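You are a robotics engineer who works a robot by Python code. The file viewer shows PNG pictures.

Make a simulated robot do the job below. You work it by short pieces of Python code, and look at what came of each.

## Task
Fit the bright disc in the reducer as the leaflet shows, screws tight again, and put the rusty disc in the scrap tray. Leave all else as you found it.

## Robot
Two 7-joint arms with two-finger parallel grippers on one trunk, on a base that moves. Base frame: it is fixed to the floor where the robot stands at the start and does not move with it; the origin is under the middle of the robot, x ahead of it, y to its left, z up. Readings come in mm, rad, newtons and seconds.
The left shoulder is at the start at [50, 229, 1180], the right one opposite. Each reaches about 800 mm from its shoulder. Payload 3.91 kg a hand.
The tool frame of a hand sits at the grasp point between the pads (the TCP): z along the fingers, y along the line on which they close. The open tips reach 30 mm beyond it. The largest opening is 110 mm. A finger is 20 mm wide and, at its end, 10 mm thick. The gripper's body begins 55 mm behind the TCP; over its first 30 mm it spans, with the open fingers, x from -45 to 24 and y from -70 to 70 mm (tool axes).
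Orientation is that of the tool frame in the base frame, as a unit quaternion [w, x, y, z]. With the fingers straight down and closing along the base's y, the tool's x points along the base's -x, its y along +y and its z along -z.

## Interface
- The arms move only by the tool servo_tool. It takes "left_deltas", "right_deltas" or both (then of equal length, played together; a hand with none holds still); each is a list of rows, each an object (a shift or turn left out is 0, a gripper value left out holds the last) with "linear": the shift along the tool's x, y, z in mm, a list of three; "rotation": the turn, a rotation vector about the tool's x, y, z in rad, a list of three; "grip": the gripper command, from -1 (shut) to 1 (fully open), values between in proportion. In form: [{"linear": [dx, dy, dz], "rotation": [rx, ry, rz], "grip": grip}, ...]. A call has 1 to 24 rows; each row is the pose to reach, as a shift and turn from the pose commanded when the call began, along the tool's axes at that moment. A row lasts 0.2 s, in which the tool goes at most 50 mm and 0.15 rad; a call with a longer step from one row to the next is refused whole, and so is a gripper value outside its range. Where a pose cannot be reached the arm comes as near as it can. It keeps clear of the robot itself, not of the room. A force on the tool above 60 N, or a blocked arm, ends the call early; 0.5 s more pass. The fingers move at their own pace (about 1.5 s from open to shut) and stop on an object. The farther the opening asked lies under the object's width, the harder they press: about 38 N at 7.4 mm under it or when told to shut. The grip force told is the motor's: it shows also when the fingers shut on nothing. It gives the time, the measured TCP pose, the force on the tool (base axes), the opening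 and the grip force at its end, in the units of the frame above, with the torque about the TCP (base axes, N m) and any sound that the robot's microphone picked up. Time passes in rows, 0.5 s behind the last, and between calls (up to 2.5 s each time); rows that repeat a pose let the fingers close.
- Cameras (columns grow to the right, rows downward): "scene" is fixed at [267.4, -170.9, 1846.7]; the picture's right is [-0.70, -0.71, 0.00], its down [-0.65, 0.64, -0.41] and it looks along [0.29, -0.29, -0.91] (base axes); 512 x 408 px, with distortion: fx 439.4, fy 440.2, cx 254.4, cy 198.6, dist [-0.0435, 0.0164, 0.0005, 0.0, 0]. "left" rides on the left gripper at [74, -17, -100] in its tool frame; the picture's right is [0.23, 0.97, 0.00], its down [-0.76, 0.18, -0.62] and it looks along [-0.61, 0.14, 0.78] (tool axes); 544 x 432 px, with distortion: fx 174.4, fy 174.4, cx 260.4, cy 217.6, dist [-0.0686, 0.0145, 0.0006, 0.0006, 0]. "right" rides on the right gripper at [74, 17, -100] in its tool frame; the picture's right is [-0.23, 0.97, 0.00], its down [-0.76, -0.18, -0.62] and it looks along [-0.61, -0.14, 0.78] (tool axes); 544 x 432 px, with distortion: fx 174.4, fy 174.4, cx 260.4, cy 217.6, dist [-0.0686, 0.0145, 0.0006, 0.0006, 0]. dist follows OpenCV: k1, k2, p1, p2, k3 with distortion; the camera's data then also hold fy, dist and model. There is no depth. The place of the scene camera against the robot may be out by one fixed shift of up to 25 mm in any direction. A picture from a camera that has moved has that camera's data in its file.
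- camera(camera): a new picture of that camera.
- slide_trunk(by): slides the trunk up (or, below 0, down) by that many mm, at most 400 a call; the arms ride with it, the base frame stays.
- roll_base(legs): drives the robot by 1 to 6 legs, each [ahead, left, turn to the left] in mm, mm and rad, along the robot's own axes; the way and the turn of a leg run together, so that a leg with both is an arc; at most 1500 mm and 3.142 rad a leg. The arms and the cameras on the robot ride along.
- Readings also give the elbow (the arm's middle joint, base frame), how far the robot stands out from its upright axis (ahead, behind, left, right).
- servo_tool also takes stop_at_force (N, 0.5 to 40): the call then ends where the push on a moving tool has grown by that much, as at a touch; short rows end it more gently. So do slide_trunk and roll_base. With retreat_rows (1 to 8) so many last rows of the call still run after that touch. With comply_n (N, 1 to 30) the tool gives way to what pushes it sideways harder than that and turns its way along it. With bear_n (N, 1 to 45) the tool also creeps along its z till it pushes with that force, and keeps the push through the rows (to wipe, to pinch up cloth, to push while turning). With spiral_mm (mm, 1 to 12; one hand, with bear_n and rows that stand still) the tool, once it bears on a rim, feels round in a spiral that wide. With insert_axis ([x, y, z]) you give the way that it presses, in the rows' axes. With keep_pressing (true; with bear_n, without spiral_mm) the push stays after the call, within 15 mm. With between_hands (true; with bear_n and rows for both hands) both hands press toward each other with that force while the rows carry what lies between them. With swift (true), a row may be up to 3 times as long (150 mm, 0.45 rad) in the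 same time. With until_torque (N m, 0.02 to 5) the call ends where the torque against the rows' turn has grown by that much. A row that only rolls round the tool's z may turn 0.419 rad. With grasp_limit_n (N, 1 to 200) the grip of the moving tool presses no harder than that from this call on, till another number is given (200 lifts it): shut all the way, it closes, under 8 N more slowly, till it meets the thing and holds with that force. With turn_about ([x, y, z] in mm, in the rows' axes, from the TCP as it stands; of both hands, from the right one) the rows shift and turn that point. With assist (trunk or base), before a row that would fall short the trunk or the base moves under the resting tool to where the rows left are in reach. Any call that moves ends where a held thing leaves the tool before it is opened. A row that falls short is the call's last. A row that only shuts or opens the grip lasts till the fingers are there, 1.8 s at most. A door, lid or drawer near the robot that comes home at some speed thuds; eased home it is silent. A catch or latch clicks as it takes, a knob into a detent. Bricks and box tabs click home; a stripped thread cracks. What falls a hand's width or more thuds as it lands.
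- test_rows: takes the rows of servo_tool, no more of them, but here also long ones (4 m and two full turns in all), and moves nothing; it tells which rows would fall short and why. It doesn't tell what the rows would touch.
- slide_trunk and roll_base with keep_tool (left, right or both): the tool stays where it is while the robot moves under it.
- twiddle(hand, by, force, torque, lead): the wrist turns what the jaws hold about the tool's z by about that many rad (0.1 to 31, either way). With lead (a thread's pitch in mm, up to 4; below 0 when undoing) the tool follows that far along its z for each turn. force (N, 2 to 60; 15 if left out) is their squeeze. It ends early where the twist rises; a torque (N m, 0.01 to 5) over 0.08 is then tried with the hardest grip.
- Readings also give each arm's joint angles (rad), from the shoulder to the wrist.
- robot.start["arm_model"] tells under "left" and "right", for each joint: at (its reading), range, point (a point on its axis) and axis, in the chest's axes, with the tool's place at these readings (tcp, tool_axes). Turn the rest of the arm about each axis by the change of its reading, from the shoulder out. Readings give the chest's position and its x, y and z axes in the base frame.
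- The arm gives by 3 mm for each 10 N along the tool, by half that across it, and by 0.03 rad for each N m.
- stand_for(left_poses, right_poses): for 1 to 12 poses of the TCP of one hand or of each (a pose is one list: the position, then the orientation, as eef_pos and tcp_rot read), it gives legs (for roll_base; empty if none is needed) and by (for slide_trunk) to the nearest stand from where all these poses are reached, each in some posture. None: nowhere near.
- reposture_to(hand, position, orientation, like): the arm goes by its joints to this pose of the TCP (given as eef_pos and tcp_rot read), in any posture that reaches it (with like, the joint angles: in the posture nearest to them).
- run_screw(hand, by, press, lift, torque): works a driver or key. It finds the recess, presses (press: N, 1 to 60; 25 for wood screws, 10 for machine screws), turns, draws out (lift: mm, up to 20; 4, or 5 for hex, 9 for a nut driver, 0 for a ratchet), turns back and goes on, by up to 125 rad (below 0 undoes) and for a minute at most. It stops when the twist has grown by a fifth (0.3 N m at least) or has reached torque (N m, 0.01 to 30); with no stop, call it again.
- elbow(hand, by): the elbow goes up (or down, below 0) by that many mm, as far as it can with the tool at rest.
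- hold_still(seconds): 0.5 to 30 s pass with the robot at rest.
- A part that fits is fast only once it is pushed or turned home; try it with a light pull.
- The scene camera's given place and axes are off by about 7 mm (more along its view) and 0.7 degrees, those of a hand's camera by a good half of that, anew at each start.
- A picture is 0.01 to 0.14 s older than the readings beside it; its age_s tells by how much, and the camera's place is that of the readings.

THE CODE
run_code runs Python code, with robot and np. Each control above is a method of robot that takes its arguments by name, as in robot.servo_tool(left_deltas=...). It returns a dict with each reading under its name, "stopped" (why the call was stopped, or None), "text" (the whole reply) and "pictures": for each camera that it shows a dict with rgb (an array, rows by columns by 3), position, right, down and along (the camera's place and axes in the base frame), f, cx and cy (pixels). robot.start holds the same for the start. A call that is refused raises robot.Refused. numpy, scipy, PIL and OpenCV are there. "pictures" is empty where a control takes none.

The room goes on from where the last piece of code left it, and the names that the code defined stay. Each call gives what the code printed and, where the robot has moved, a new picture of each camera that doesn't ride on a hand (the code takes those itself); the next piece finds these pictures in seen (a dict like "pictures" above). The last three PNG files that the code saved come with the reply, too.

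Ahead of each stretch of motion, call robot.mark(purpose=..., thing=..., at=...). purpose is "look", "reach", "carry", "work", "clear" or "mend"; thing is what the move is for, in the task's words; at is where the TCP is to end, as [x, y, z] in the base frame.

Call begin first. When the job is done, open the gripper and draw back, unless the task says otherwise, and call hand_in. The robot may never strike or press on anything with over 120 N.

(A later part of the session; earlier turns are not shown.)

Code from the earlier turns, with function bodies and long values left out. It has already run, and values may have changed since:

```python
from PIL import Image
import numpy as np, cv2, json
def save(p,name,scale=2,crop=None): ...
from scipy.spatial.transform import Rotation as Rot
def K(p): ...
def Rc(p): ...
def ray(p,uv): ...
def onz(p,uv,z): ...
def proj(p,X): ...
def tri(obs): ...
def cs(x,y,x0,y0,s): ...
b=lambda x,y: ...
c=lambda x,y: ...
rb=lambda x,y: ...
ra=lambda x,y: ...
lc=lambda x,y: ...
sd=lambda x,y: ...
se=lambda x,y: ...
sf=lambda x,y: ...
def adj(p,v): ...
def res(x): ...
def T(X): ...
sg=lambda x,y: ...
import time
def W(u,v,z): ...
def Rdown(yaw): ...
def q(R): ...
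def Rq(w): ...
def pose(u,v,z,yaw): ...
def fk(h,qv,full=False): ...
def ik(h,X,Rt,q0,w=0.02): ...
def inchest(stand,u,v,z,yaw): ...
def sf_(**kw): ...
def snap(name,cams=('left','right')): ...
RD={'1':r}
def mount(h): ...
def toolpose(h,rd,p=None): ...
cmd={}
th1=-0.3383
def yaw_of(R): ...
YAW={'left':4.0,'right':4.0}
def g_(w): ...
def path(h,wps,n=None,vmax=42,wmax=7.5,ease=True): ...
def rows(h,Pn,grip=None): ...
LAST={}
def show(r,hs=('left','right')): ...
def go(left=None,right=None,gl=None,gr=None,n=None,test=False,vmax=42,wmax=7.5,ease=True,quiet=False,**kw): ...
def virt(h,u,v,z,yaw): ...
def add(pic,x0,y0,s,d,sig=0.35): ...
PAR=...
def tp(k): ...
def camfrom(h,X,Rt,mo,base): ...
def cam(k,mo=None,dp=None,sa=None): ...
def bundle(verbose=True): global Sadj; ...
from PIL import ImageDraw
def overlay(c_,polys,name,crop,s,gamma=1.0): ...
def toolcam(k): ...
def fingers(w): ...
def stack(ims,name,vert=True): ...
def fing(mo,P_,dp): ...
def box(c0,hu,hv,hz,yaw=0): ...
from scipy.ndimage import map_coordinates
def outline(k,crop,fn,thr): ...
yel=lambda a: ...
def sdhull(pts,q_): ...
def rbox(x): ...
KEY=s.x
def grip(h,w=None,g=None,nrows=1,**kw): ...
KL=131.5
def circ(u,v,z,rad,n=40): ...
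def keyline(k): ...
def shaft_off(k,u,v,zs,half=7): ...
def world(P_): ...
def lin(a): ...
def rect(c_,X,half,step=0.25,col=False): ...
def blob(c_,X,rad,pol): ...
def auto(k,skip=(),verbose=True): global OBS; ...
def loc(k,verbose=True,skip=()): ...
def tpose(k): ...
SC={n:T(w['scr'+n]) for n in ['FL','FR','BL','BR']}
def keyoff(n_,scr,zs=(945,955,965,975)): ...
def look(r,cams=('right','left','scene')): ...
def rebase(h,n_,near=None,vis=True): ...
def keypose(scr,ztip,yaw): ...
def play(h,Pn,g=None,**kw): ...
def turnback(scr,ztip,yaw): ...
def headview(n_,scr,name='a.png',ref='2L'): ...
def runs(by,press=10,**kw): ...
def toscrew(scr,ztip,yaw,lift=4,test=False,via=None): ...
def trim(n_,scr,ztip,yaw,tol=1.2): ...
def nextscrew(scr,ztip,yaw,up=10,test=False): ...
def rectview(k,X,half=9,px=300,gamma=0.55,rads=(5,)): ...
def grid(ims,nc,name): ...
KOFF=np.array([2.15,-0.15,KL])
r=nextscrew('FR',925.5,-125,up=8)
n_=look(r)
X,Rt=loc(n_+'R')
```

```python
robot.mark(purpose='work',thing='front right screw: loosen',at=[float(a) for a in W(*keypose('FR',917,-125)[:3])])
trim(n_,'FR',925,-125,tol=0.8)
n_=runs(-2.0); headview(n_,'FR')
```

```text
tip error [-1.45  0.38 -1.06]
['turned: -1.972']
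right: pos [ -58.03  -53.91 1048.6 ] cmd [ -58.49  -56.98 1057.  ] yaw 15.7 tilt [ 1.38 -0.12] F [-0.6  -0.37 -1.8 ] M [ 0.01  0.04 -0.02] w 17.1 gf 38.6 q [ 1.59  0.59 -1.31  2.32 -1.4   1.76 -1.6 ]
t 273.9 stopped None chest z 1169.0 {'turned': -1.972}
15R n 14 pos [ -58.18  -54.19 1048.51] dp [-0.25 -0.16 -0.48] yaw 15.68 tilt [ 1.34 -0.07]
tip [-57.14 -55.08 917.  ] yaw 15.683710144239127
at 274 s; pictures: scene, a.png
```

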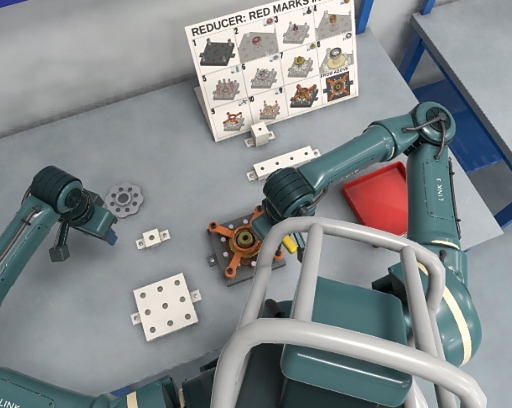

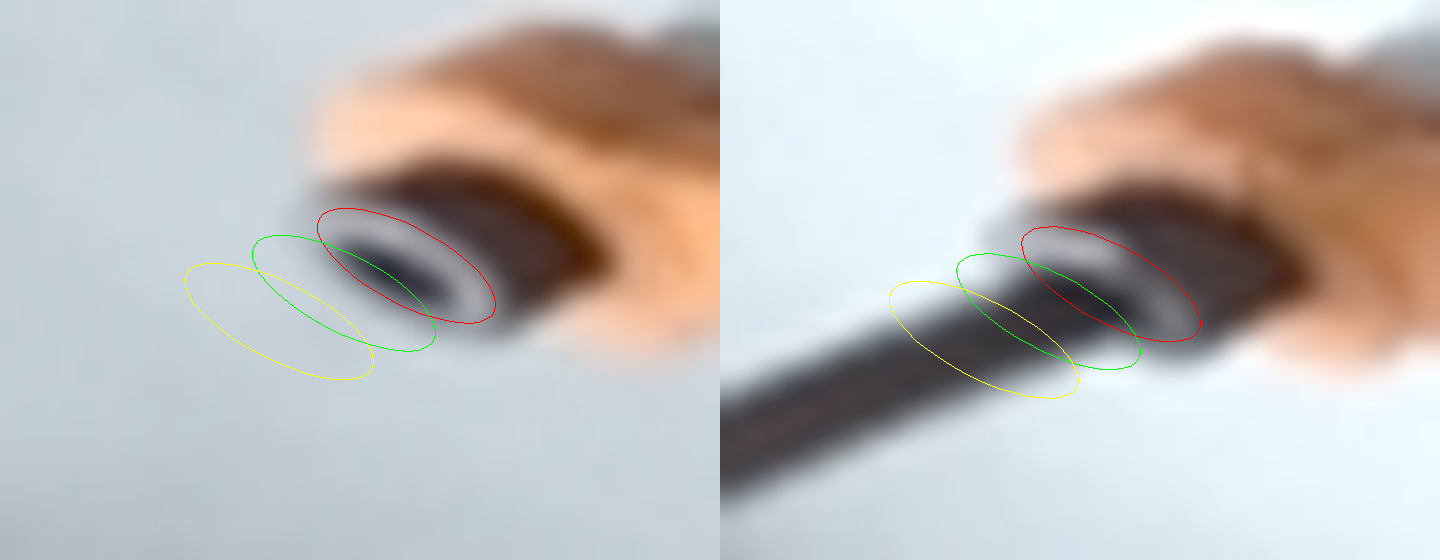

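```python
SC['K']=np.array([PAR['ku'],PAR['kv'],PAR['kz']])
def carry(h,wps,up=0,test=False,g=None,**kw):
    X,R=cmd[h]; old=cmd[h]; pre=[]
    if up:
        pre=[dict(linear=[0,0,-up*0.5]),dict(linear=[0,0,-float(up)])]; cmd[h]=(X-R.apply([0,0,up]),R)
    Pn=path(h,wps,wmax=8.2); cmd[h]=old; rw=pre+rows(h,Pn,g)
    if test: print(len(rw),robot.test_rows(**{h+'_deltas':rw})['text']); return
    r=robot.servo_tool(**{h+'_deltas':rw},**kw); LAST['r']=r; p=Pn[-1]; cmd[h]=(W(*p[:3]),Rdown(p[3])); YAW[h]=p[3]; show(r,(h,)); return r
pk=keypose('K',904,-89.7); c0=T(cmd['right'][0])
wps=[(c0[0]+4,c0[1]-2,1068,YAW['right']-4),(100,-100,1072,-40),(pk[0]-12,pk[1]+3,1055,-86),pk]
carry('right',wps,up=9,test=True)
robot.mark(purpose='carry',thing='hex key back to its stand',at=[float(a) for a in W(pk[0],pk[1],985)])
r=carry('right',wps,up=9)
n_=look(r); X,Rt=loc(n_+'R'); print(T(X+Rt@KOFF),SC['K']); print(shaft_off(n_+'S',*SC['K'][:2],[915,925,940,950],8),shaft_off('0S',*SC['K'][:2],[905,915,925,940],8))
stack([overlay(cam(n_+'S'),[circ(*SC['K'],3.4)],None,(240,95,285,150),14),overlay(cam(n_+'R'),[circ(*SC['K'],3.4),keyline(n_+'R')],None,(230,105,300,185),10)],'a.png',False)
```

```text
17 every row is in reach
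right: pos [ 269.42 -138.69 1035.6 ] cmd [ 268.87 -138.87 1035.5 ] yaw -89.8 tilt [-0.06 -0.1 ] F [-1.13  1.36 -0.6 ] M [0.01 0.03 0.03] w 17.1 gf 38.6 q [ 1.65  0.4  -1.52  0.92 -1.57  1.68 -0.99]
t 277.9 stopped None chest z 1167.3 {"right joints allow a turn about the tool's z of": [4.014, -1.92]}
16R n 7 pos [ 270.44 -139.68 1036.01] dp [ 0.18 -0.42  0.57] yaw -89.86 tilt [-0.02 -0.15]
[ 270.24 -137.88  904.51] [ 268.71 -136.72  898.94]
(array([0.37, 0.93]), [(915, np.float64(-0.43), np.float64(6.0)), (925, np.float64(-0.43), np.float64(6.0)), (940, np.float64(-0.43), np.float64(6.0)), (950, np.float64(-0.29), np.float64(5.7))]) (array([0.37, 0.93]), [(905, np.float64(0.14), np.float64(5.4)), (915, np.float64(0.29), np.float64(5.1)), (925, np.float64(0.43), np.float64(5.4)), (940, np.float64(0.71), np.float64(5.4))])
at 278 s; pictures: scene, a.png
```

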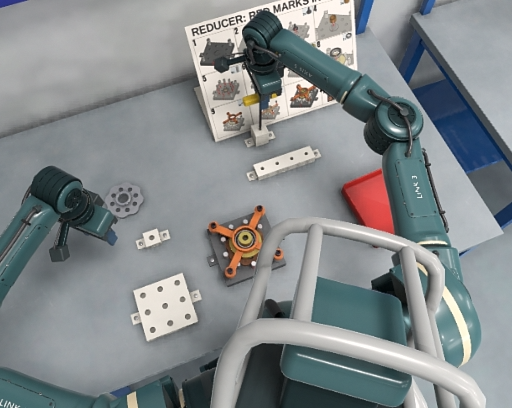

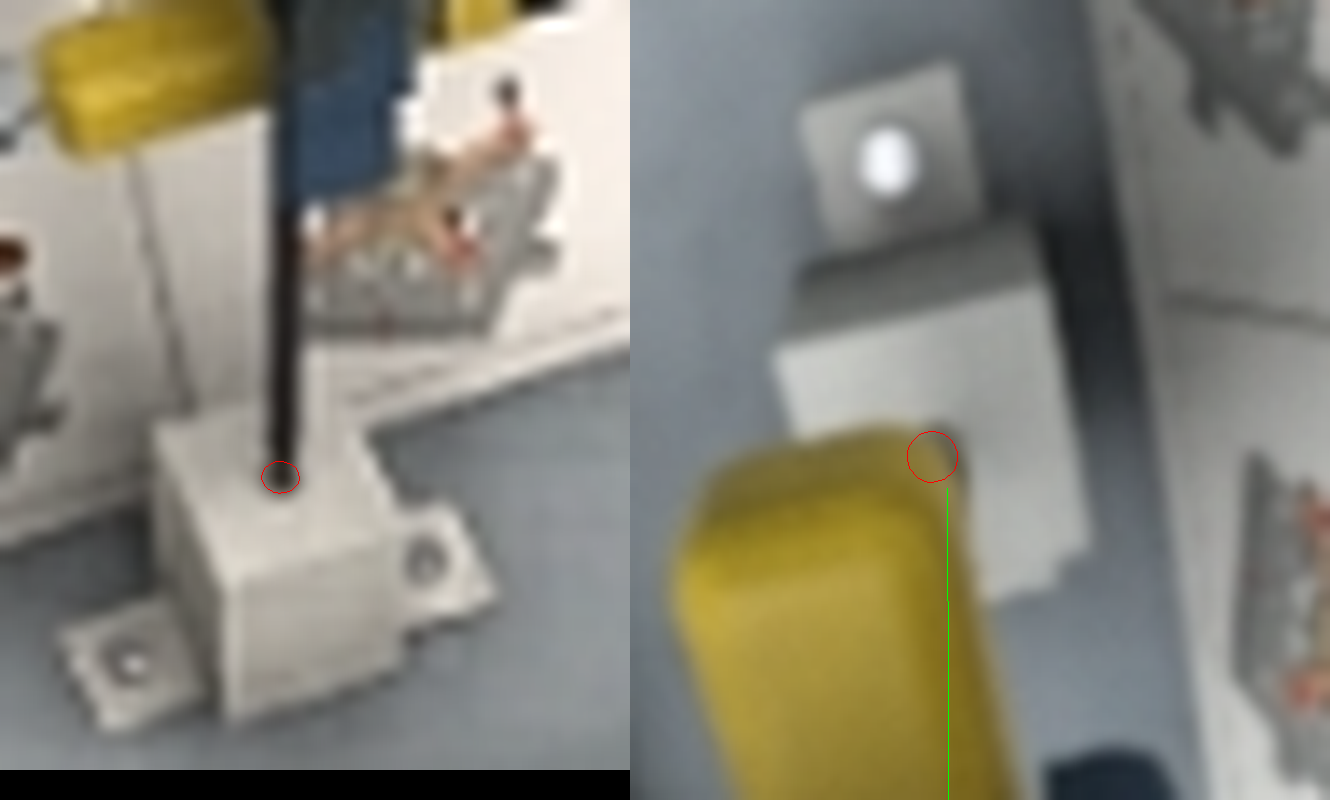

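```python
for k in ['3R','4R']:
    X,Rt=loc(k); print(T(X+Rt@KOFF),T(X+Rt@(KOFF-[0,0,45])))
rebase('right',n_)
X3,R3=tpose('3R'); kh=T(X3+R3@(KOFF-[0,0,45])); SC['K'][:2]=0.6*kh[:2]+0.4*SC['K'][:2]; print(SC['K'])
pk=keypose('K',902,-89.7)
Pn=[pk]+[(pk[0],pk[1],z,pk[3]) for z in (1029,1024,1014,1002,992,985.5)]
r=play('right',Pn,stop_at_force=5)
```

```text
3R n 5 pos [ 269.75 -138.62  985.86] dp [-0.36  0.27  0.16] yaw -89.47 tilt [0.11 0.21]
[ 269.84 -136.    854.37] [ 269.75 -136.16  899.37]
4R n 7 pos [ 270.11 -138.89 1062.54] dp [-0.19 -0.8   0.37] yaw -89.56 tilt [0.09 0.18]
[ 270.14 -136.33  931.04] [ 270.07 -136.47  976.04]
16R n 7 pos [ 270.44 -139.68 1036.01] dp [ 0.17 -0.41  0.57] yaw -89.86 tilt [-0.02 -0.15]
[ 269.34 -136.39  898.94]
right: pos [ 268.04 -136.24 1030.7 ] cmd [ 269.5  -138.54  985.5 ] yaw -89.8 tilt [-0.03 -0.25] F [ 0.14  0.17 -1.1 ] M [ 0.03 -0.02 -0.01] w 17.1 gf 38.0 q [ 1.64  0.4  -1.52  0.93 -1.57  1.68 -0.98]
t 279.2 stopped stopped in row 4 (right hand): the force on the tool changed by as much as was asked; the commanded pose now lies on the row's line, as far along as the tool got chest z 1167.2 {"right joints allow a turn about the tool's z of": [4.014, -1.92], 'stopped in row 4 (right hand)': "the force on the tool changed by as much as was asked; the commanded pose now lies on the row's line, as far along as the tool got"}
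at 279 s; pictures: scene
```

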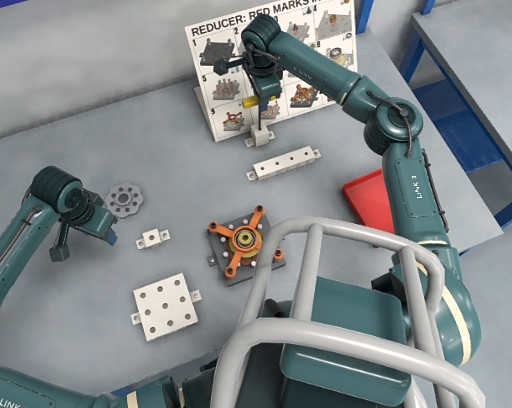

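```python
n_=look(r); X,Rt=loc(n_+'R'); print(T(X+Rt@KOFF),SC['K']); print(shaft_off(n_+'S',*SC['K'][:2],[905,915,925,940],8),shaft_off('0S',*SC['K'][:2],[905,915,925,940],8))
def fkT(h,rd,zc=None):
    return T(Rot.from_euler('z',th1).apply(fk(h,rd[h+'_joint angles'])[0])+[217.8,-222.1,rd['chest position'][2] if zc is None else zc])
for k in ['2','3','4','5','6','7','8','9','10','11','12','13','14','15','16',n_]:
    Xv=T(tpose(k+'R')[0]); print(k,Xv,'fk-vis',fkT('right',RD[k])-Xv,'rd-vis',T(RD[k]['right_eef_pos'])-Xv,RD[k]['chest position'])
```

```text
17R n 7 pos [ 269.   -136.98 1030.43] dp [ 0.53 -0.37  0.24] yaw -89.77 tilt [-0.03 -0.19]
[ 268.76 -135.27  898.92] [ 269.34 -136.39  898.94]
(array([0.37, 0.93]), [(905, np.float64(0.57), np.float64(6.3)), (915, np.float64(0.71), np.float64(6.0)), (925, np.float64(0.57), np.float64(5.7)), (940, np.float64(0.86), np.float64(5.7))]) (array([0.37, 0.93]), [(905, np.float64(-0.29), np.float64(5.7)), (915, np.float64(-0.14), np.float64(5.4)), (925, np.float64(-0.14), np.float64(5.4)), (940, np.float64(0.14), np.float64(5.4))])
2 [ 269.29 -137.84 1045.29] fk-vis [-0.44  0.68  1.17] rd-vis [-0.67 -0.   -0.59] [218.8, -223.0, 1182.3]
3 [ 269.75 -138.62  985.86] fk-vis [-0.99  0.84  0.69] rd-vis [ 0.04 -0.67 -0.96] [218.8, -222.9, 1182.3]
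4 [ 270.11 -138.89 1062.54] fk-vis [-1.33  1.26  0.55] rd-vis [-1.13  0.99 -0.64] [218.8, -223.0, 1182.3]
5 [  55.09  -56.05 1055.4 ] fk-vis [-1.57  1.59  1.08] rd-vis [-1.35  0.15 -0.1 ] [218.0, -222.6, 1179.1]
6 [  53.93  -54.12 1057.07] fk-vis [-0.04  1.21  0.8 ] rd-vis [ 0.   -0.72  0.53] [217.2, -223.0, 1173.2]
7 [  53.01  -55.13 1058.37] fk-vis [-0.55  1.1   1.38] rd-vis [ 0.47  0.85 -0.17] [219.5, -223.0, 1170.4]
8 [  55.96   57.18 1055.62] fk-vis [-0.91  0.79  0.74] rd-vis [-1.26 -0.67  0.38] [218.0, -223.1, 1168.1]
9 [  54.25   58.13 1048.85] fk-vis [-1.66  0.88  0.23] rd-vis [-0.54 -0.08 -0.95] [218.0, -223.2, 1169.5]
10 [ -60.06   55.47 1055.91] fk-vis [-1.99  1.16 -0.07] rd-vis [-1.47  0.24  0.89] [216.8, -223.9, 1170.2]
11 [ -58.75   54.59 1051.81] fk-vis [-1.05  0.62  1.  ] rd-vis [-0.54  0.46  0.59] [217.9, -222.4, 1169.6]
12 [ -59.92   55.56 1056.3 ] fk-vis [-1.19  0.5   0.86] rd-vis [-0.93  0.33 -0.9 ] [217.9, -222.4, 1169.6]
13 [ -59.23   58.14 1049.06] fk-vis [-0.36  0.64  1.24] rd-vis [-0.34 -0.16 -0.36] [217.9, -222.3, 1169.6]
14 [ -57.2   -57.17 1057.56] fk-vis [-1.17  0.45  0.55] rd-vis [-1.04  0.23 -0.56] [217.4, -222.0, 1169.0]
15 [ -58.18  -54.19 1048.51] fk-vis [-0.18  0.66  0.64] rd-vis [0.15 0.28 0.09] [217.4, -222.0, 1169.0]
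16 [ 270.44 -139.68 1036.01] fk-vis [-0.92  1.14 -0.55] rd-vis [-1.02  0.99 -0.41] [218.0, -222.9, 1167.3]
17 [ 269.   -136.98 1030.43] fk-vis [-1.5   1.27 -0.66] rd-vis [-0.96  0.74  0.27] [217.8, -222.8, 1167.2]
at 279 s; pictures: none, as the robot has not moved
```

```python
def extra(r): print([l for l in r['text'].split('\n') if l.split(':')[0] not in robot.start])
r=robot.servo_tool(right_deltas=[dict(linear=[0,0,0])]*3,bear_n=6,spiral_mm=3); extra(r); show(r,('right',))
```

```text
['left_mean force: [0.0, -0.04, -0.04]', 'right_mean force: [-0.27, -1.18, 4.38]', "right joints allow a turn about the tool's z of: [4.014, -1.92]", 'the right tool went since the first touch: [2.6, 0.4, -0.3]']
right: pos [ 270.38 -134.35  985.5 ] cmd [ 269.5  -138.54  985.5 ] yaw -90.0 tilt [-0.54 -0.19] F [-1.74 -2.28  6.3 ] M [-0.18  0.24  0.01] w 17.1 gf 38.2 q [ 1.57  0.39 -1.53  0.91 -1.59  1.61 -0.98]
t 299.8 stopped None chest z 1166.8 {'left_mean force': [0.0, -0.04, -0.04], 'right_mean force': [-0.27, -1.18, 4.38], "right joints allow a turn about the tool's z of": [4.014, -1.92], 'the right tool went since the first touch': [2.6, 0.4, -0.3]}
at 300 s; pictures: scene
```

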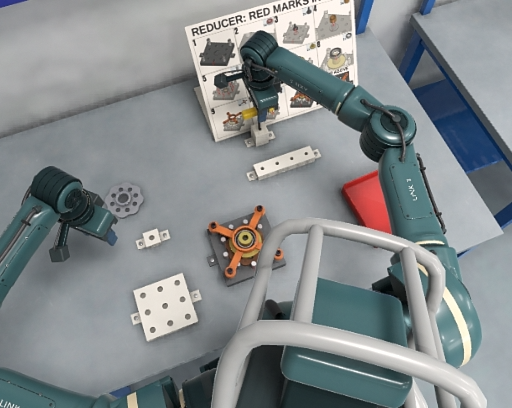

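```python
n_=look(r); rebase('right',n_); c0=T(cmd['right'][0])
robot.mark(purpose='clear',thing='hex key',at=[float(a) for a in W(c0[0],c0[1],1035)])
r=grip('right',32)
hov=(SC['BR'][0],SC['BR'][1],964,-125)
wps=[(c0[0],c0[1],1010,-90),(c0[0]-8,c0[1]+2,1032,-90),(190,-108,1034,-100),(75,-62,1000,-121),hov]
robot.mark(purpose='reach',thing='back right screw',at=[float(a) for a in W(hov[0],hov[1],947)])
r=go(right=wps,gr=lambda Pn:[g_(32) if p[0]>200 else g_(26) for p in Pn])
n_=look(r); X,Rt=loc(n_+'R'); loc(n_+'L')
u_,v_=SC['BR'][:2]
pl=[(circ(u_,v_,z,6),col) for z,col in [(911.8,(0,0,255)),(916.2,(0,255,0)),(924.2,(255,0,0))]]
stack([overlay(cam(n_+'R'),pl,None,(225,120,300,205),11,0.7),overlay(cam(n_+'S'),box(KEY[:3],*KEY[4:7],0.3),None,(235,95,290,155),12)],'a.png',False)
overlay(cam(n_+'R'),[],'b.png',(0,0,544,300),3)
```

```text
18R n 6 pos [ 271.05 -136.26  984.89] dp [-0.67 -1.19  0.4 ] yaw -89.82 tilt [-0.56 -0.24]
right: pos [ 270.64 -134.46  985.1 ] cmd [ 271.05 -136.26  984.89] yaw -90.0 tilt [-0.6  -0.29] F [-0.01 -0.22 -1.  ] M [0.01 0.02 0.02] w 32.2 gf 0.0 q [ 1.57  0.39 -1.53  0.91 -1.59  1.61 -0.98]
t 300.8 stopped None chest z 1166.8 {'left_mean force': [-0.08, -0.39, -0.14], 'right_mean force': [0.17, 0.33, -0.21], "right joints allow a turn about the tool's z of": [4.014, -1.92]}
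right: pos [ 53.02 -53.49 960.5 ] cmd [ 54.39 -54.27 964.  ] yaw -124.5 tilt [0.68 0.26] F [ 0.38 -0.38  0.3 ] M [0.06 0.01 0.01] w 26.1 gf 0.1 q [ 1.5   0.61 -1.54  1.97 -1.64  1.57  0.46]
t 303.2 stopped None chest z 1167.3 {"right joints allow a turn about the tool's z of": [2.443, -3.316]}
19R n 10 pos [ 53.92 -53.13 959.85] dp [ 0.31 -0.21  0.03] yaw -124.56 tilt [0.67 0.25]
19L n 12 pos [  80.74  284.47 1029.82] dp [0.32 0.48 0.49] yaw -42.17 tilt [-0.08 -0.02]
at 303 s; pictures: scene, a.png, b.png
```

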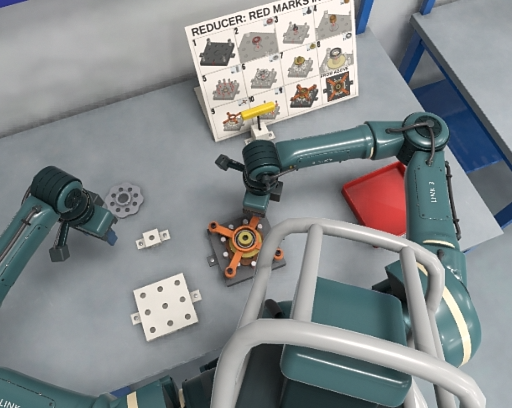

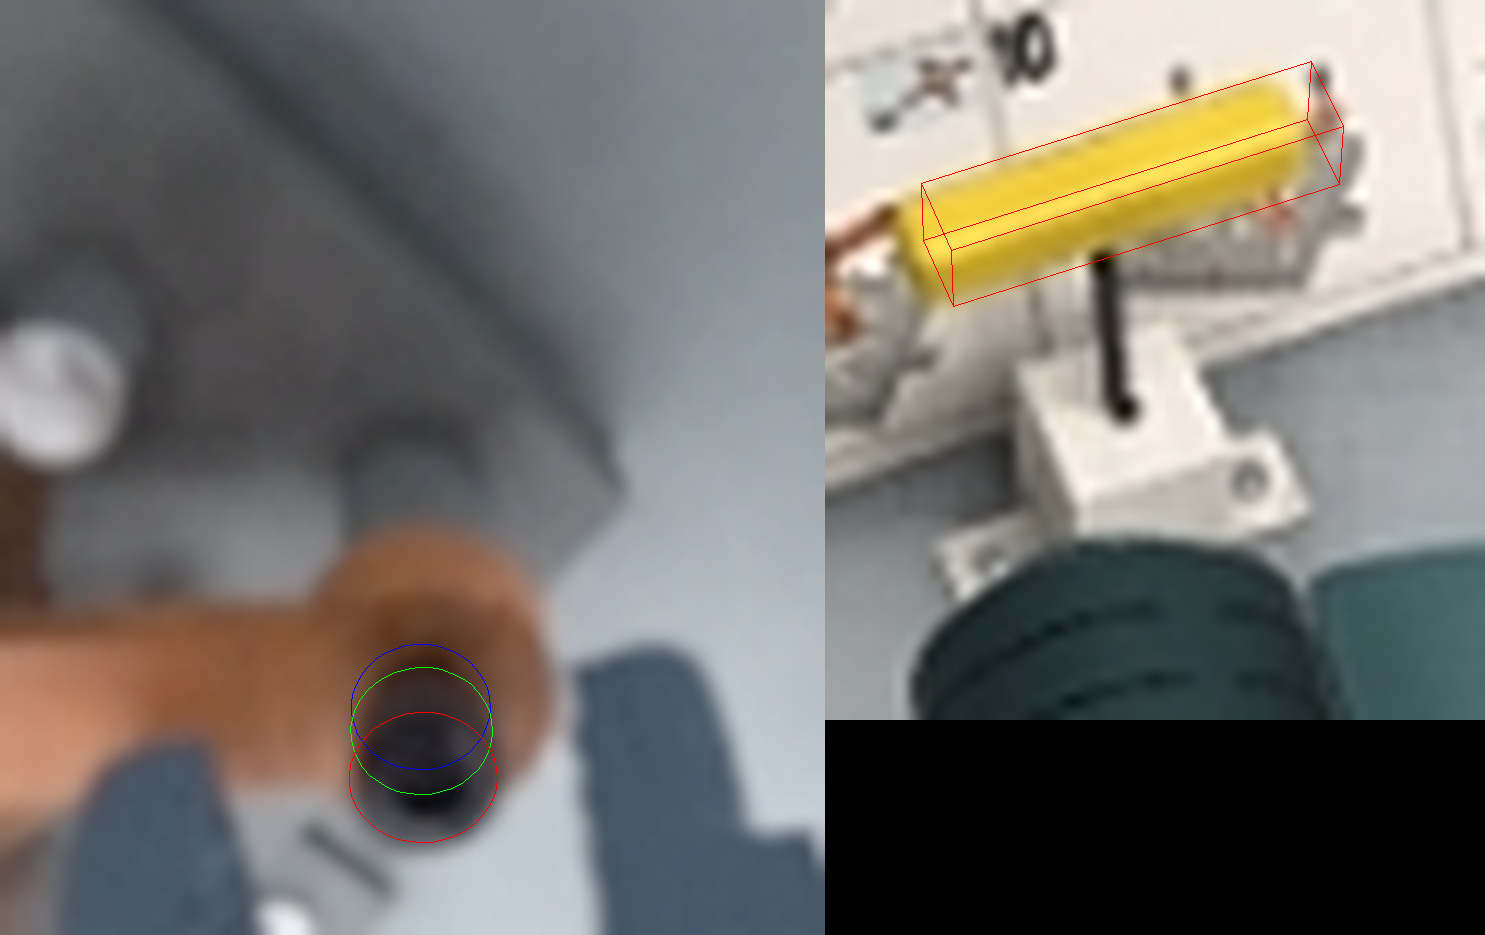

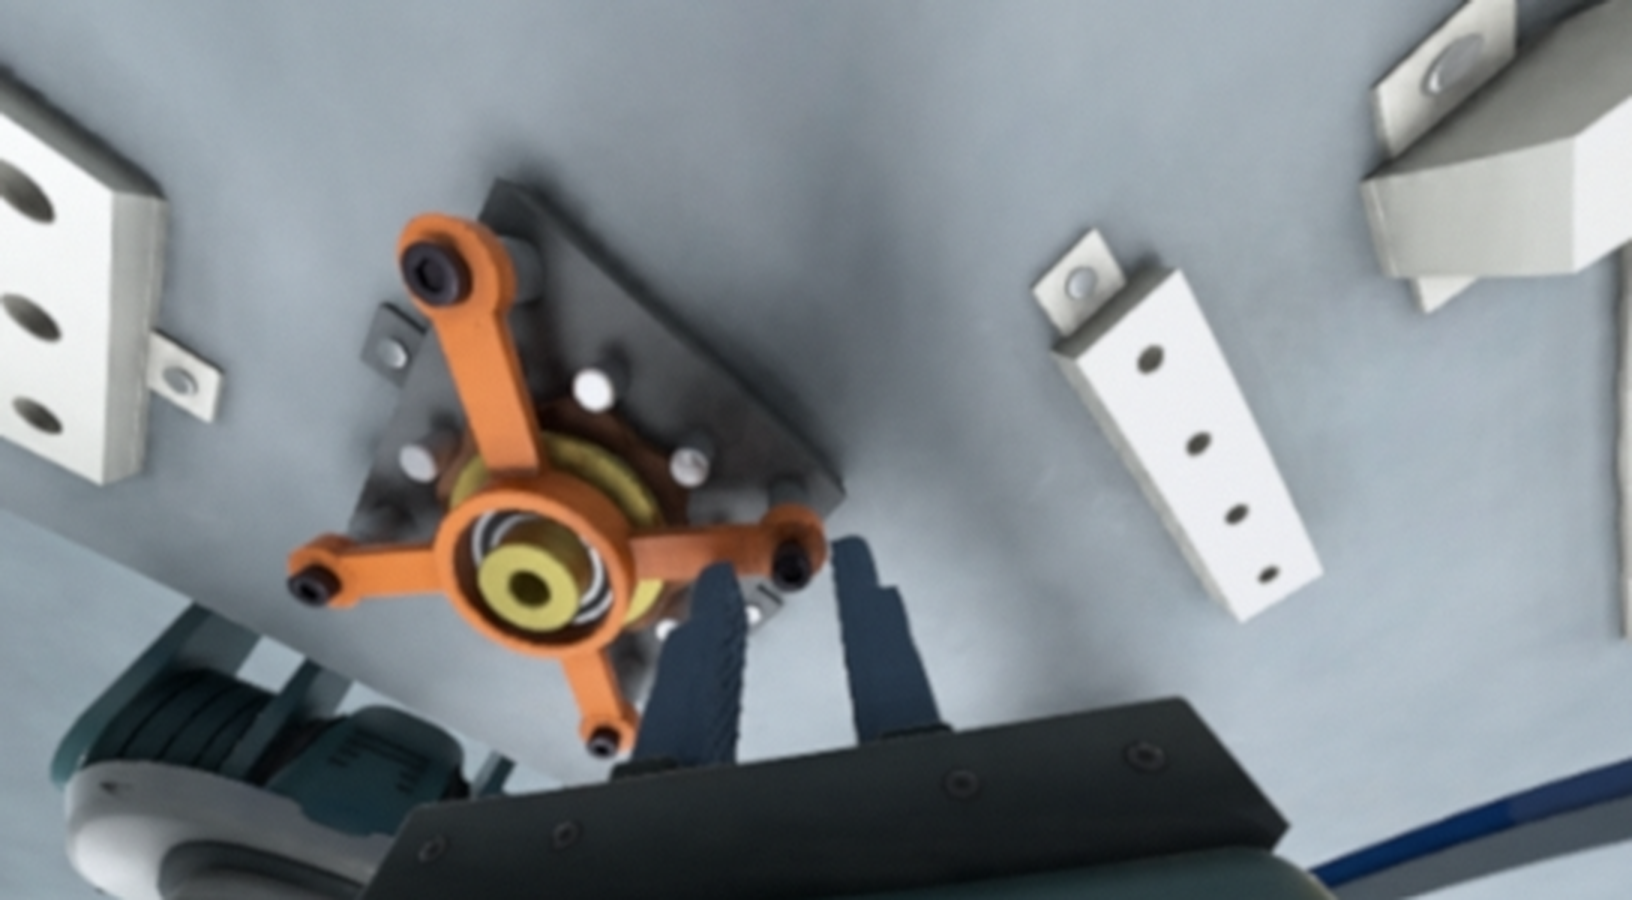

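```python
def sideview(k,u,v,z0,z1,half=16,s=20,gamma=0.7):
    c_=cam(k); d=W(u,v,0)-c_['position']; d[2]=0; d/=np.linalg.norm(d); nrm=np.array([d[1],-d[0],0])
    ts=np.arange(-half,half,1/s); zs=np.arange(z1,z0,-1/s); Pw=W(u,v,0)+ts[None,:,None]*nrm+zs[:,None,None]*np.array([0,0,1])
    uv=proj(c_,Pw.reshape(-1,3)); a=lin(c_['rgb'])
    I=np.stack([map_coordinates(a[...,i],uv[:,::-1].T,order=3,mode='nearest').reshape(len(zs),len(ts)) for i in range(3)],-1)
    im=Image.fromarray((np.clip(I,0,1)**gamma*255).astype(np.uint8)); dr=ImageDraw.Draw(im)
    for z in range(int(np.ceil(z0/5)*5),int(z1),5): y=(z1-z)*s; dr.line([0,y,12,y],fill=(255,0,0)); dr.text((14,y-5),str(z),fill=(255,0,0))
    o=c_['position']; hd=np.linalg.norm((W(u,v,0)-o)[:2]); dr.text((60,3),'%s slope %.2f'%(k,(o[2]-(z0+z1)/2)/hd),fill=(0,0,255))
    return im
u_,v_=SC['FL'][:2]; cu,cv=PAR['cu'],PAR['cv']
pl=[(circ(u_,v_,z,rr),col) for z,rr,col in [(919.8,6,(255,0,0)),(912.3,6,(0,255,0)),(912.3,11,(0,0,255)),(902.3,11,(255,255,0))]]
pl+=[(circ(cu,cv,z,rr),col) for z,rr,col in [(926.7,13,(255,0,0)),(925,27,(0,255,0)),(925,21.5,(0,255,0)),(902,27,(0,0,255)),(895,36,(255,255,0)),(890,36,(255,255,0))]]
u_,v_=SC['FR'][:2]
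pl+=[(circ(u_,v_,z,rr),col) for z,rr,col in [(919.8,6,(255,0,0)),(912.3,6,(0,255,0)),(912.3,11,(0,0,255)),(902.3,11,(255,255,0))]]
overlay(cam('2L'),pl,'a.png',(10,135,130,235),13,0.8)
overlay(cam('1R'),pl,'b.png',(425,90,535,190),13,0.8)
```

```text
at 303 s; pictures: a.png, b.png
```

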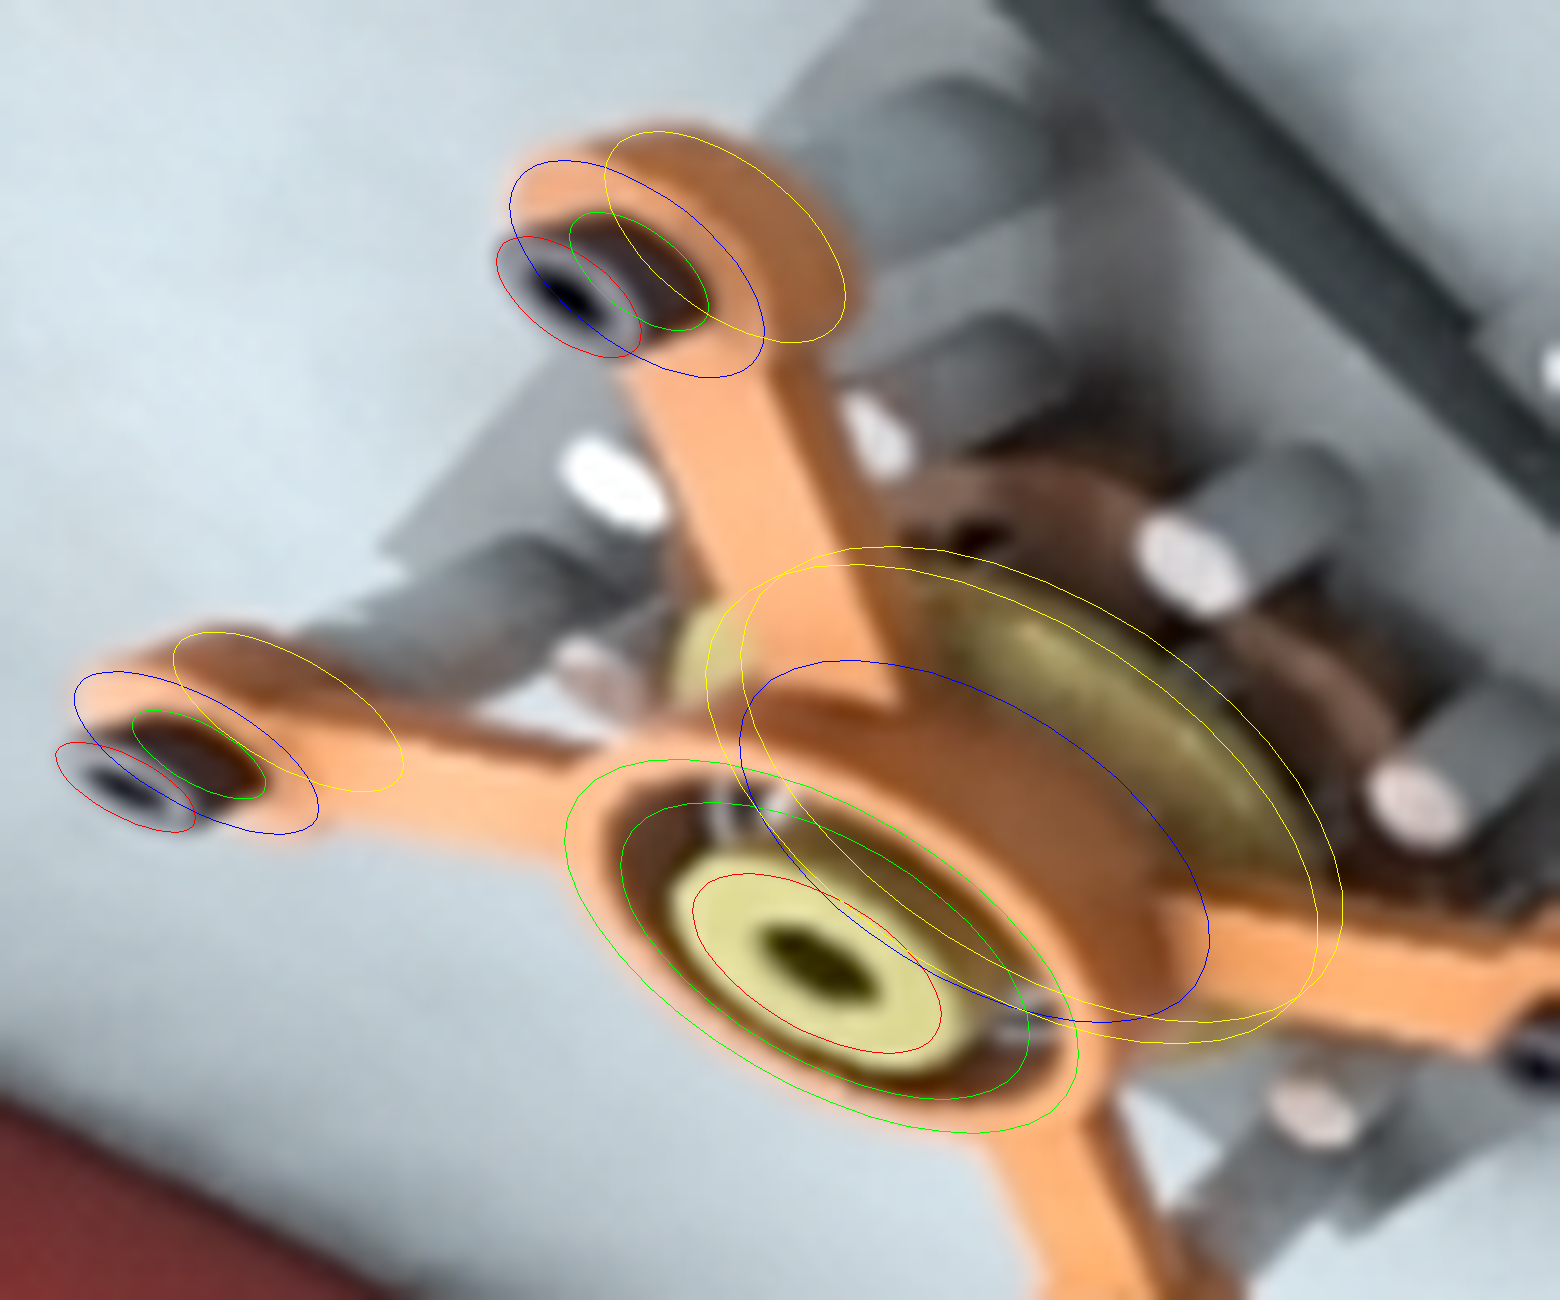

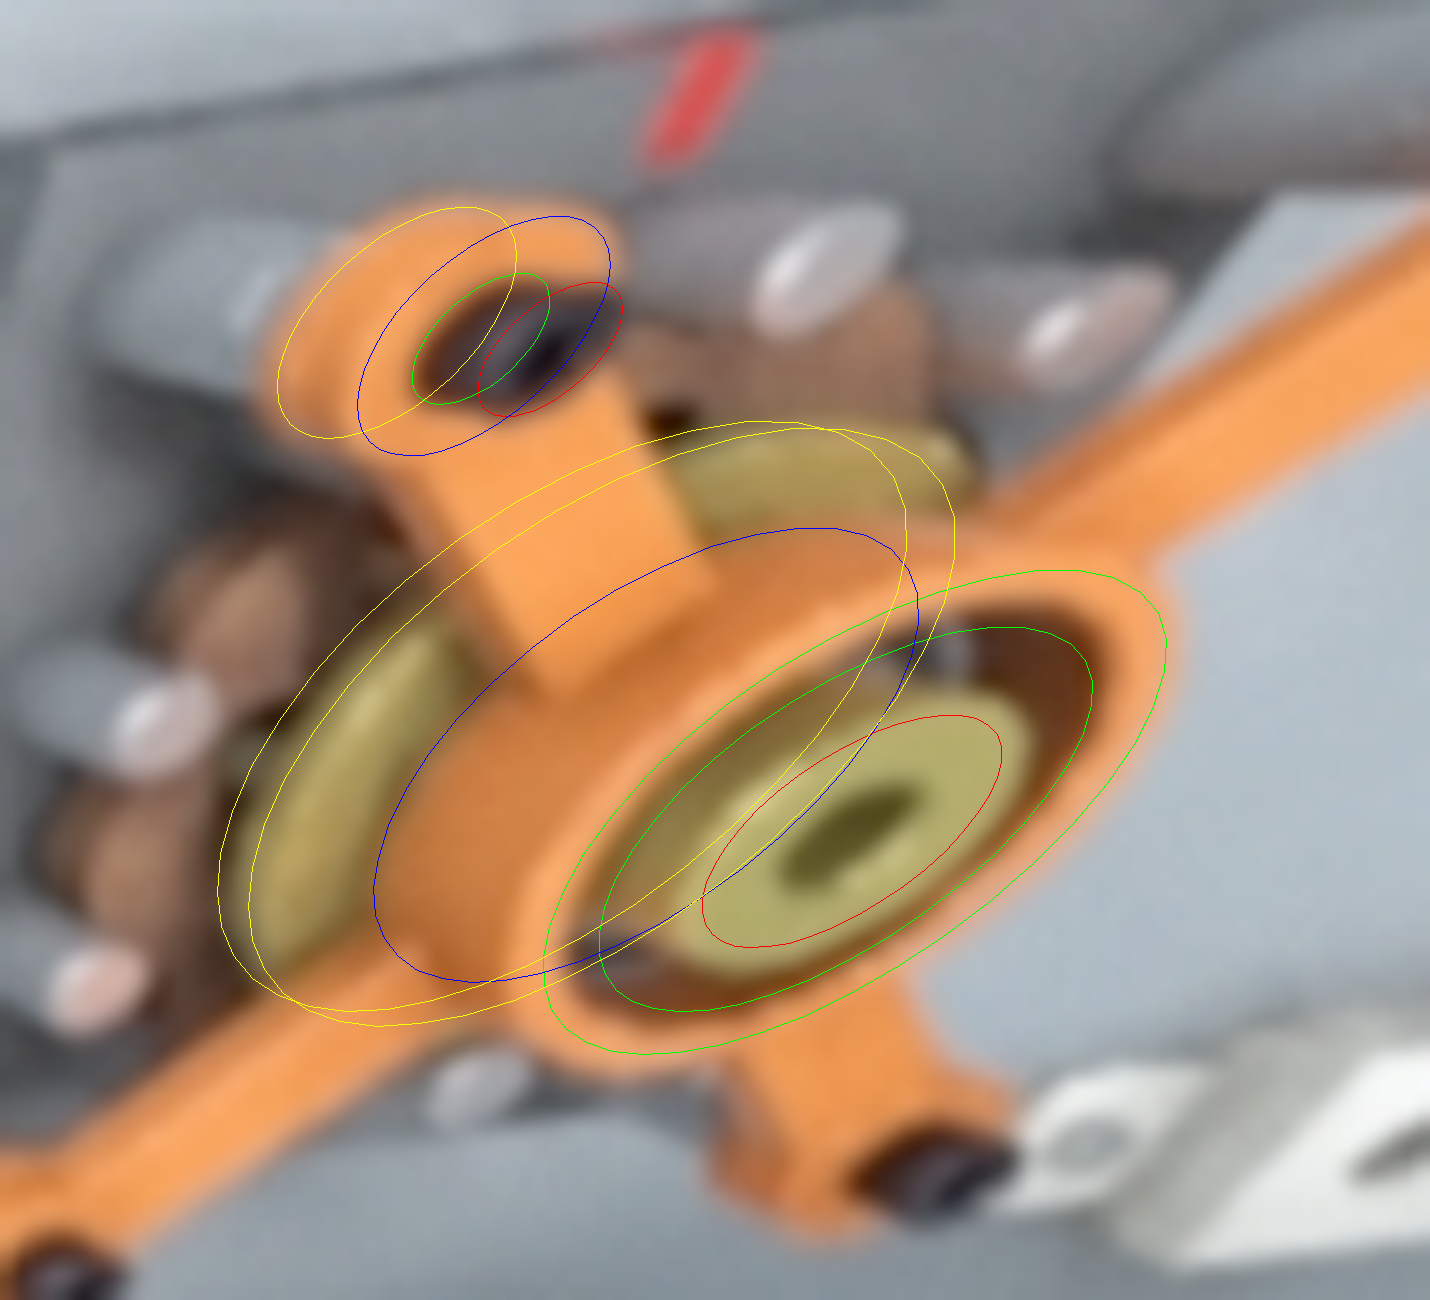

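```python
rebase('right',n_)
tg=(SC['BR'][0],SC['BR'][1],946.5,-125)
r=go(right=[tg],n=3)
m_=look(r,('right',)); loc(m_+'R')
robot.mark(purpose='work',thing='back right screw: spin out',at=[float(a) for a in W(*tg[:3])])
def twid(h,by,lead,**kw):
    t0=time.time(); r=robot.twiddle(hand=h,by=by,lead=lead,**kw); LAST['r']=r; extra(r); show(r,(h,)); print('wall',time.time()-t0)
    n_=look(r); loc(n_+('L' if h=='right' else 'R'),False); rebase(h,n_); return n_
n_=twid('right',-31,-1.25)
def headview(n_,scr,name='a.png',zs=(919.8,927.8,935.8)):
    u_,v_=SC[scr][:2]; ims=[]
    for k,hw,s in [(n_+'L',22,16),(n_+'R',32,11)]:
        c_=cam(k); uv=proj(c_,W(u_,v_,921))[0].round().astype(int)
        pl=[(circ(u_,v_,z,6.3),col) for z,col in zip((911.8,)+tuple(zs),[(0,0,255),(255,0,0),(0,255,0),(255,255,0)])]
        ims.append(overlay(c_,pl,None,(uv[0]-hw,uv[1]-hw,uv[0]+hw,uv[1]+hw),s,0.65))
    stack(ims,name,False)
headview(n_,'BR')
```

```text
19R n 10 pos [ 53.92 -53.13 959.85] dp [ 0.32 -0.21  0.03] yaw -124.56 tilt [0.67 0.25]
right: pos [ 56.11 -54.33 946.3 ] cmd [ 54.39 -54.27 946.5 ] yaw -125.0 tilt [-0.14  0.18] F [-0.14 -0.17  0.8 ] M [ 0.    0.   -0.01] w 26.1 gf 0.1 q [ 1.49  0.61 -1.58  1.95 -1.65  1.54  0.45]
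t 304.2 stopped None chest z 1167.1 {"right joints allow a turn about the tool's z of": [2.618, -3.316]}
20R n 8 pos [ 55.82 -55.31 946.35] dp [-0.25 -0.6   0.03] yaw -124.99 tilt [-0.08  0.17]
['fingers rolled: -2.967', 'strokes: 2']
right: pos [ 54.5  -54.38 951.6 ] cmd [ 54.39 -54.27 946.5 ] yaw 45.0 tilt [0. 0.] F [-0.75  0.22  0.3 ] M [ 0.02 -0.01  0.02] w 12.1 gf 12.0 q [ 1.52  0.61 -1.59  1.95 -1.63  1.54 -2.51]
t 312.7 stopped it has come off its thread and is still held chest z 1167.1 {'fingers rolled': -2.967, 'strokes': 2}
wall 7.889142036437988
21R n 18 pos [ 54.7  -54.53 951.59] dp [-0.69 -0.35  0.26] yaw 44.87 tilt [-0.06  0.03]
at 313 s; pictures: scene, a.png
```

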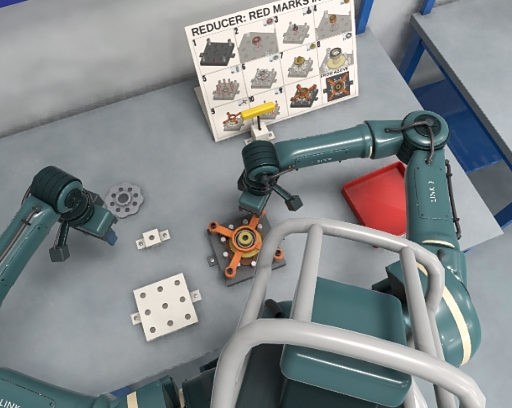

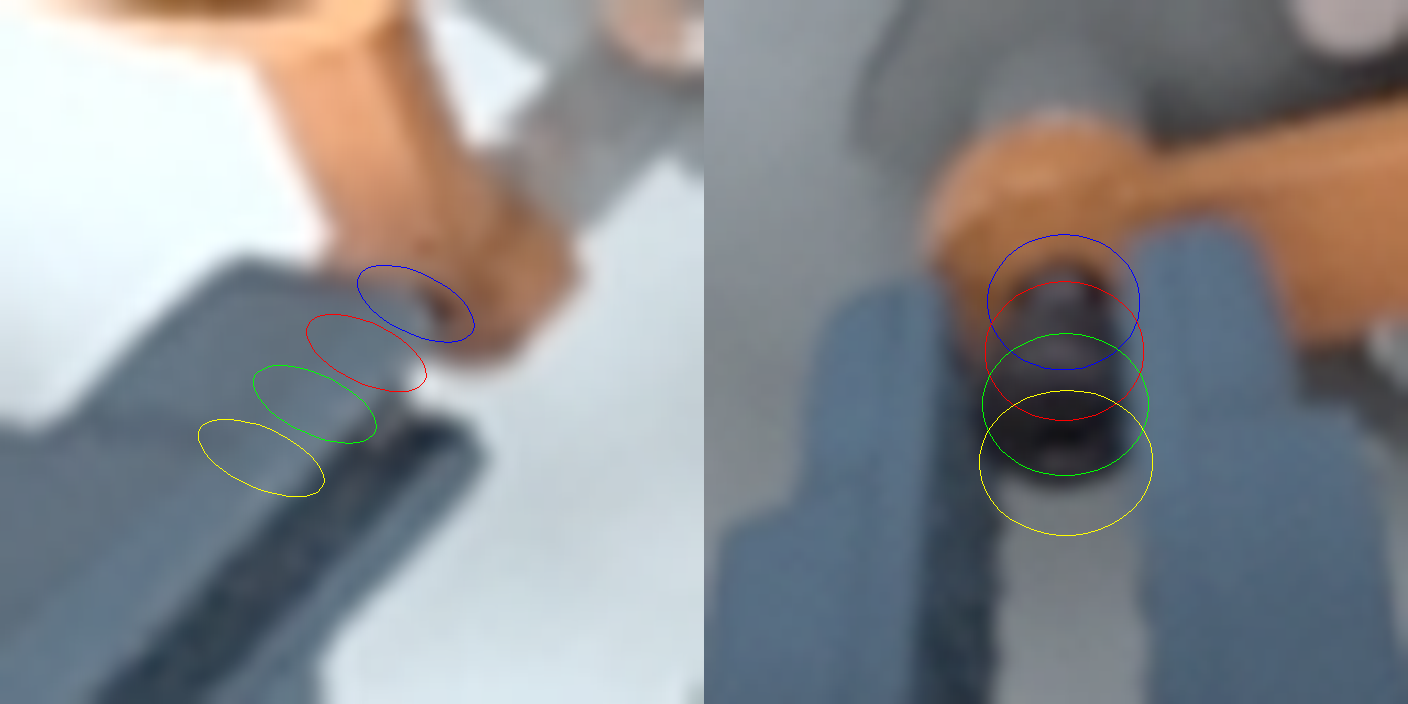

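```python
def setfree(h,down=3.8,w=26):
    X,R=cmd[h]
    r=robot.servo_tool(**{h+'_deltas':[dict(linear=[0,0,down*0.6]),dict(linear=[0,0,down]),dict(linear=[0,0,down]),dict(linear=[0,0,down],grip=g_(w))]}); show(r,(h,))
    cmd[h]=(X+R.apply([0,0,down]),R); return r
def hop(h,tg,ztop=966,test=False,g=None):
    c0=np.r_[T(cmd[h][0]),YAW[h]]; p=np.array(tg,float)
    def mid(f,fy,z): m=c0+(p-c0)*f; m[3]=c0[3]+(p[3]-c0[3])*fy; m[2]=z; return tuple(m)
    wps=[mid(0,0.08,ztop-6),mid(0.15,0.22,ztop),mid(0.9,0.8,ztop),mid(1,0.92,ztop-8),tuple(p)]
    return go(**{h:wps,'g'+h[0]:g},wmax=8.3,test=test)
robot.mark(purpose='clear',thing='back right screw (left loose in the cover)',at=[float(a) for a in W(*SC['BR'][:2],947.5)])
r=setfree('right')
tg=(SC['BL'][0],SC['BL'][1],944,-122)
hop('right',tg,test=True)
robot.mark(purpose='reach',thing='back left screw',at=[float(a) for a in W(*tg[:3])])
r=hop('right',tg)
n_=look(r); loc(n_+'L',False); loc(n_+'R'); headview(n_,'BR','a.png',(919.8,924.8,929.8)); headview(n_,'BL','b.png')
```

```text
right: pos [ 54.68 -53.54 948.2 ] cmd [ 54.7  -54.53 951.59] yaw 45.0 tilt [0. 0.] F [ 0.47  0.42 -0.8 ] M [-0.01 -0.01 -0.03] w 26.0 gf 0.1 q [ 1.51  0.61 -1.6   1.95 -1.64  1.53 -2.51]
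t 313.8 stopped None chest z 1167.1 {'left_mean force': [-0.09, 0.25, 0.06], 'right_mean force': [0.09, 0.01, 0.52], "right joints allow a turn about the tool's z of": [5.585, -0.349]}
22 every row is in reach
right: pos [ 52.84  58.54 943.6 ] cmd [ 53.54  57.5  944.  ] yaw -122.1 tilt [-0.1  -0.24] F [-0.95  0.68 -0.2 ] M [ 0.   -0.01 -0.02] w 26.0 gf 0.1 q [ 1.5   0.24 -1.58  1.7  -1.64  1.56  0.52]
t 318.6 stopped None chest z 1161.7 {"right joints allow a turn about the tool's z of": [2.443, -3.491]}
22R n 13 pos [ 54.24  58.39 943.85] dp [ 1.08 -0.37  0.36] yaw -122.01 tilt [-0.06 -0.24]
at 319 s; pictures: scene, a.png, b.png
```

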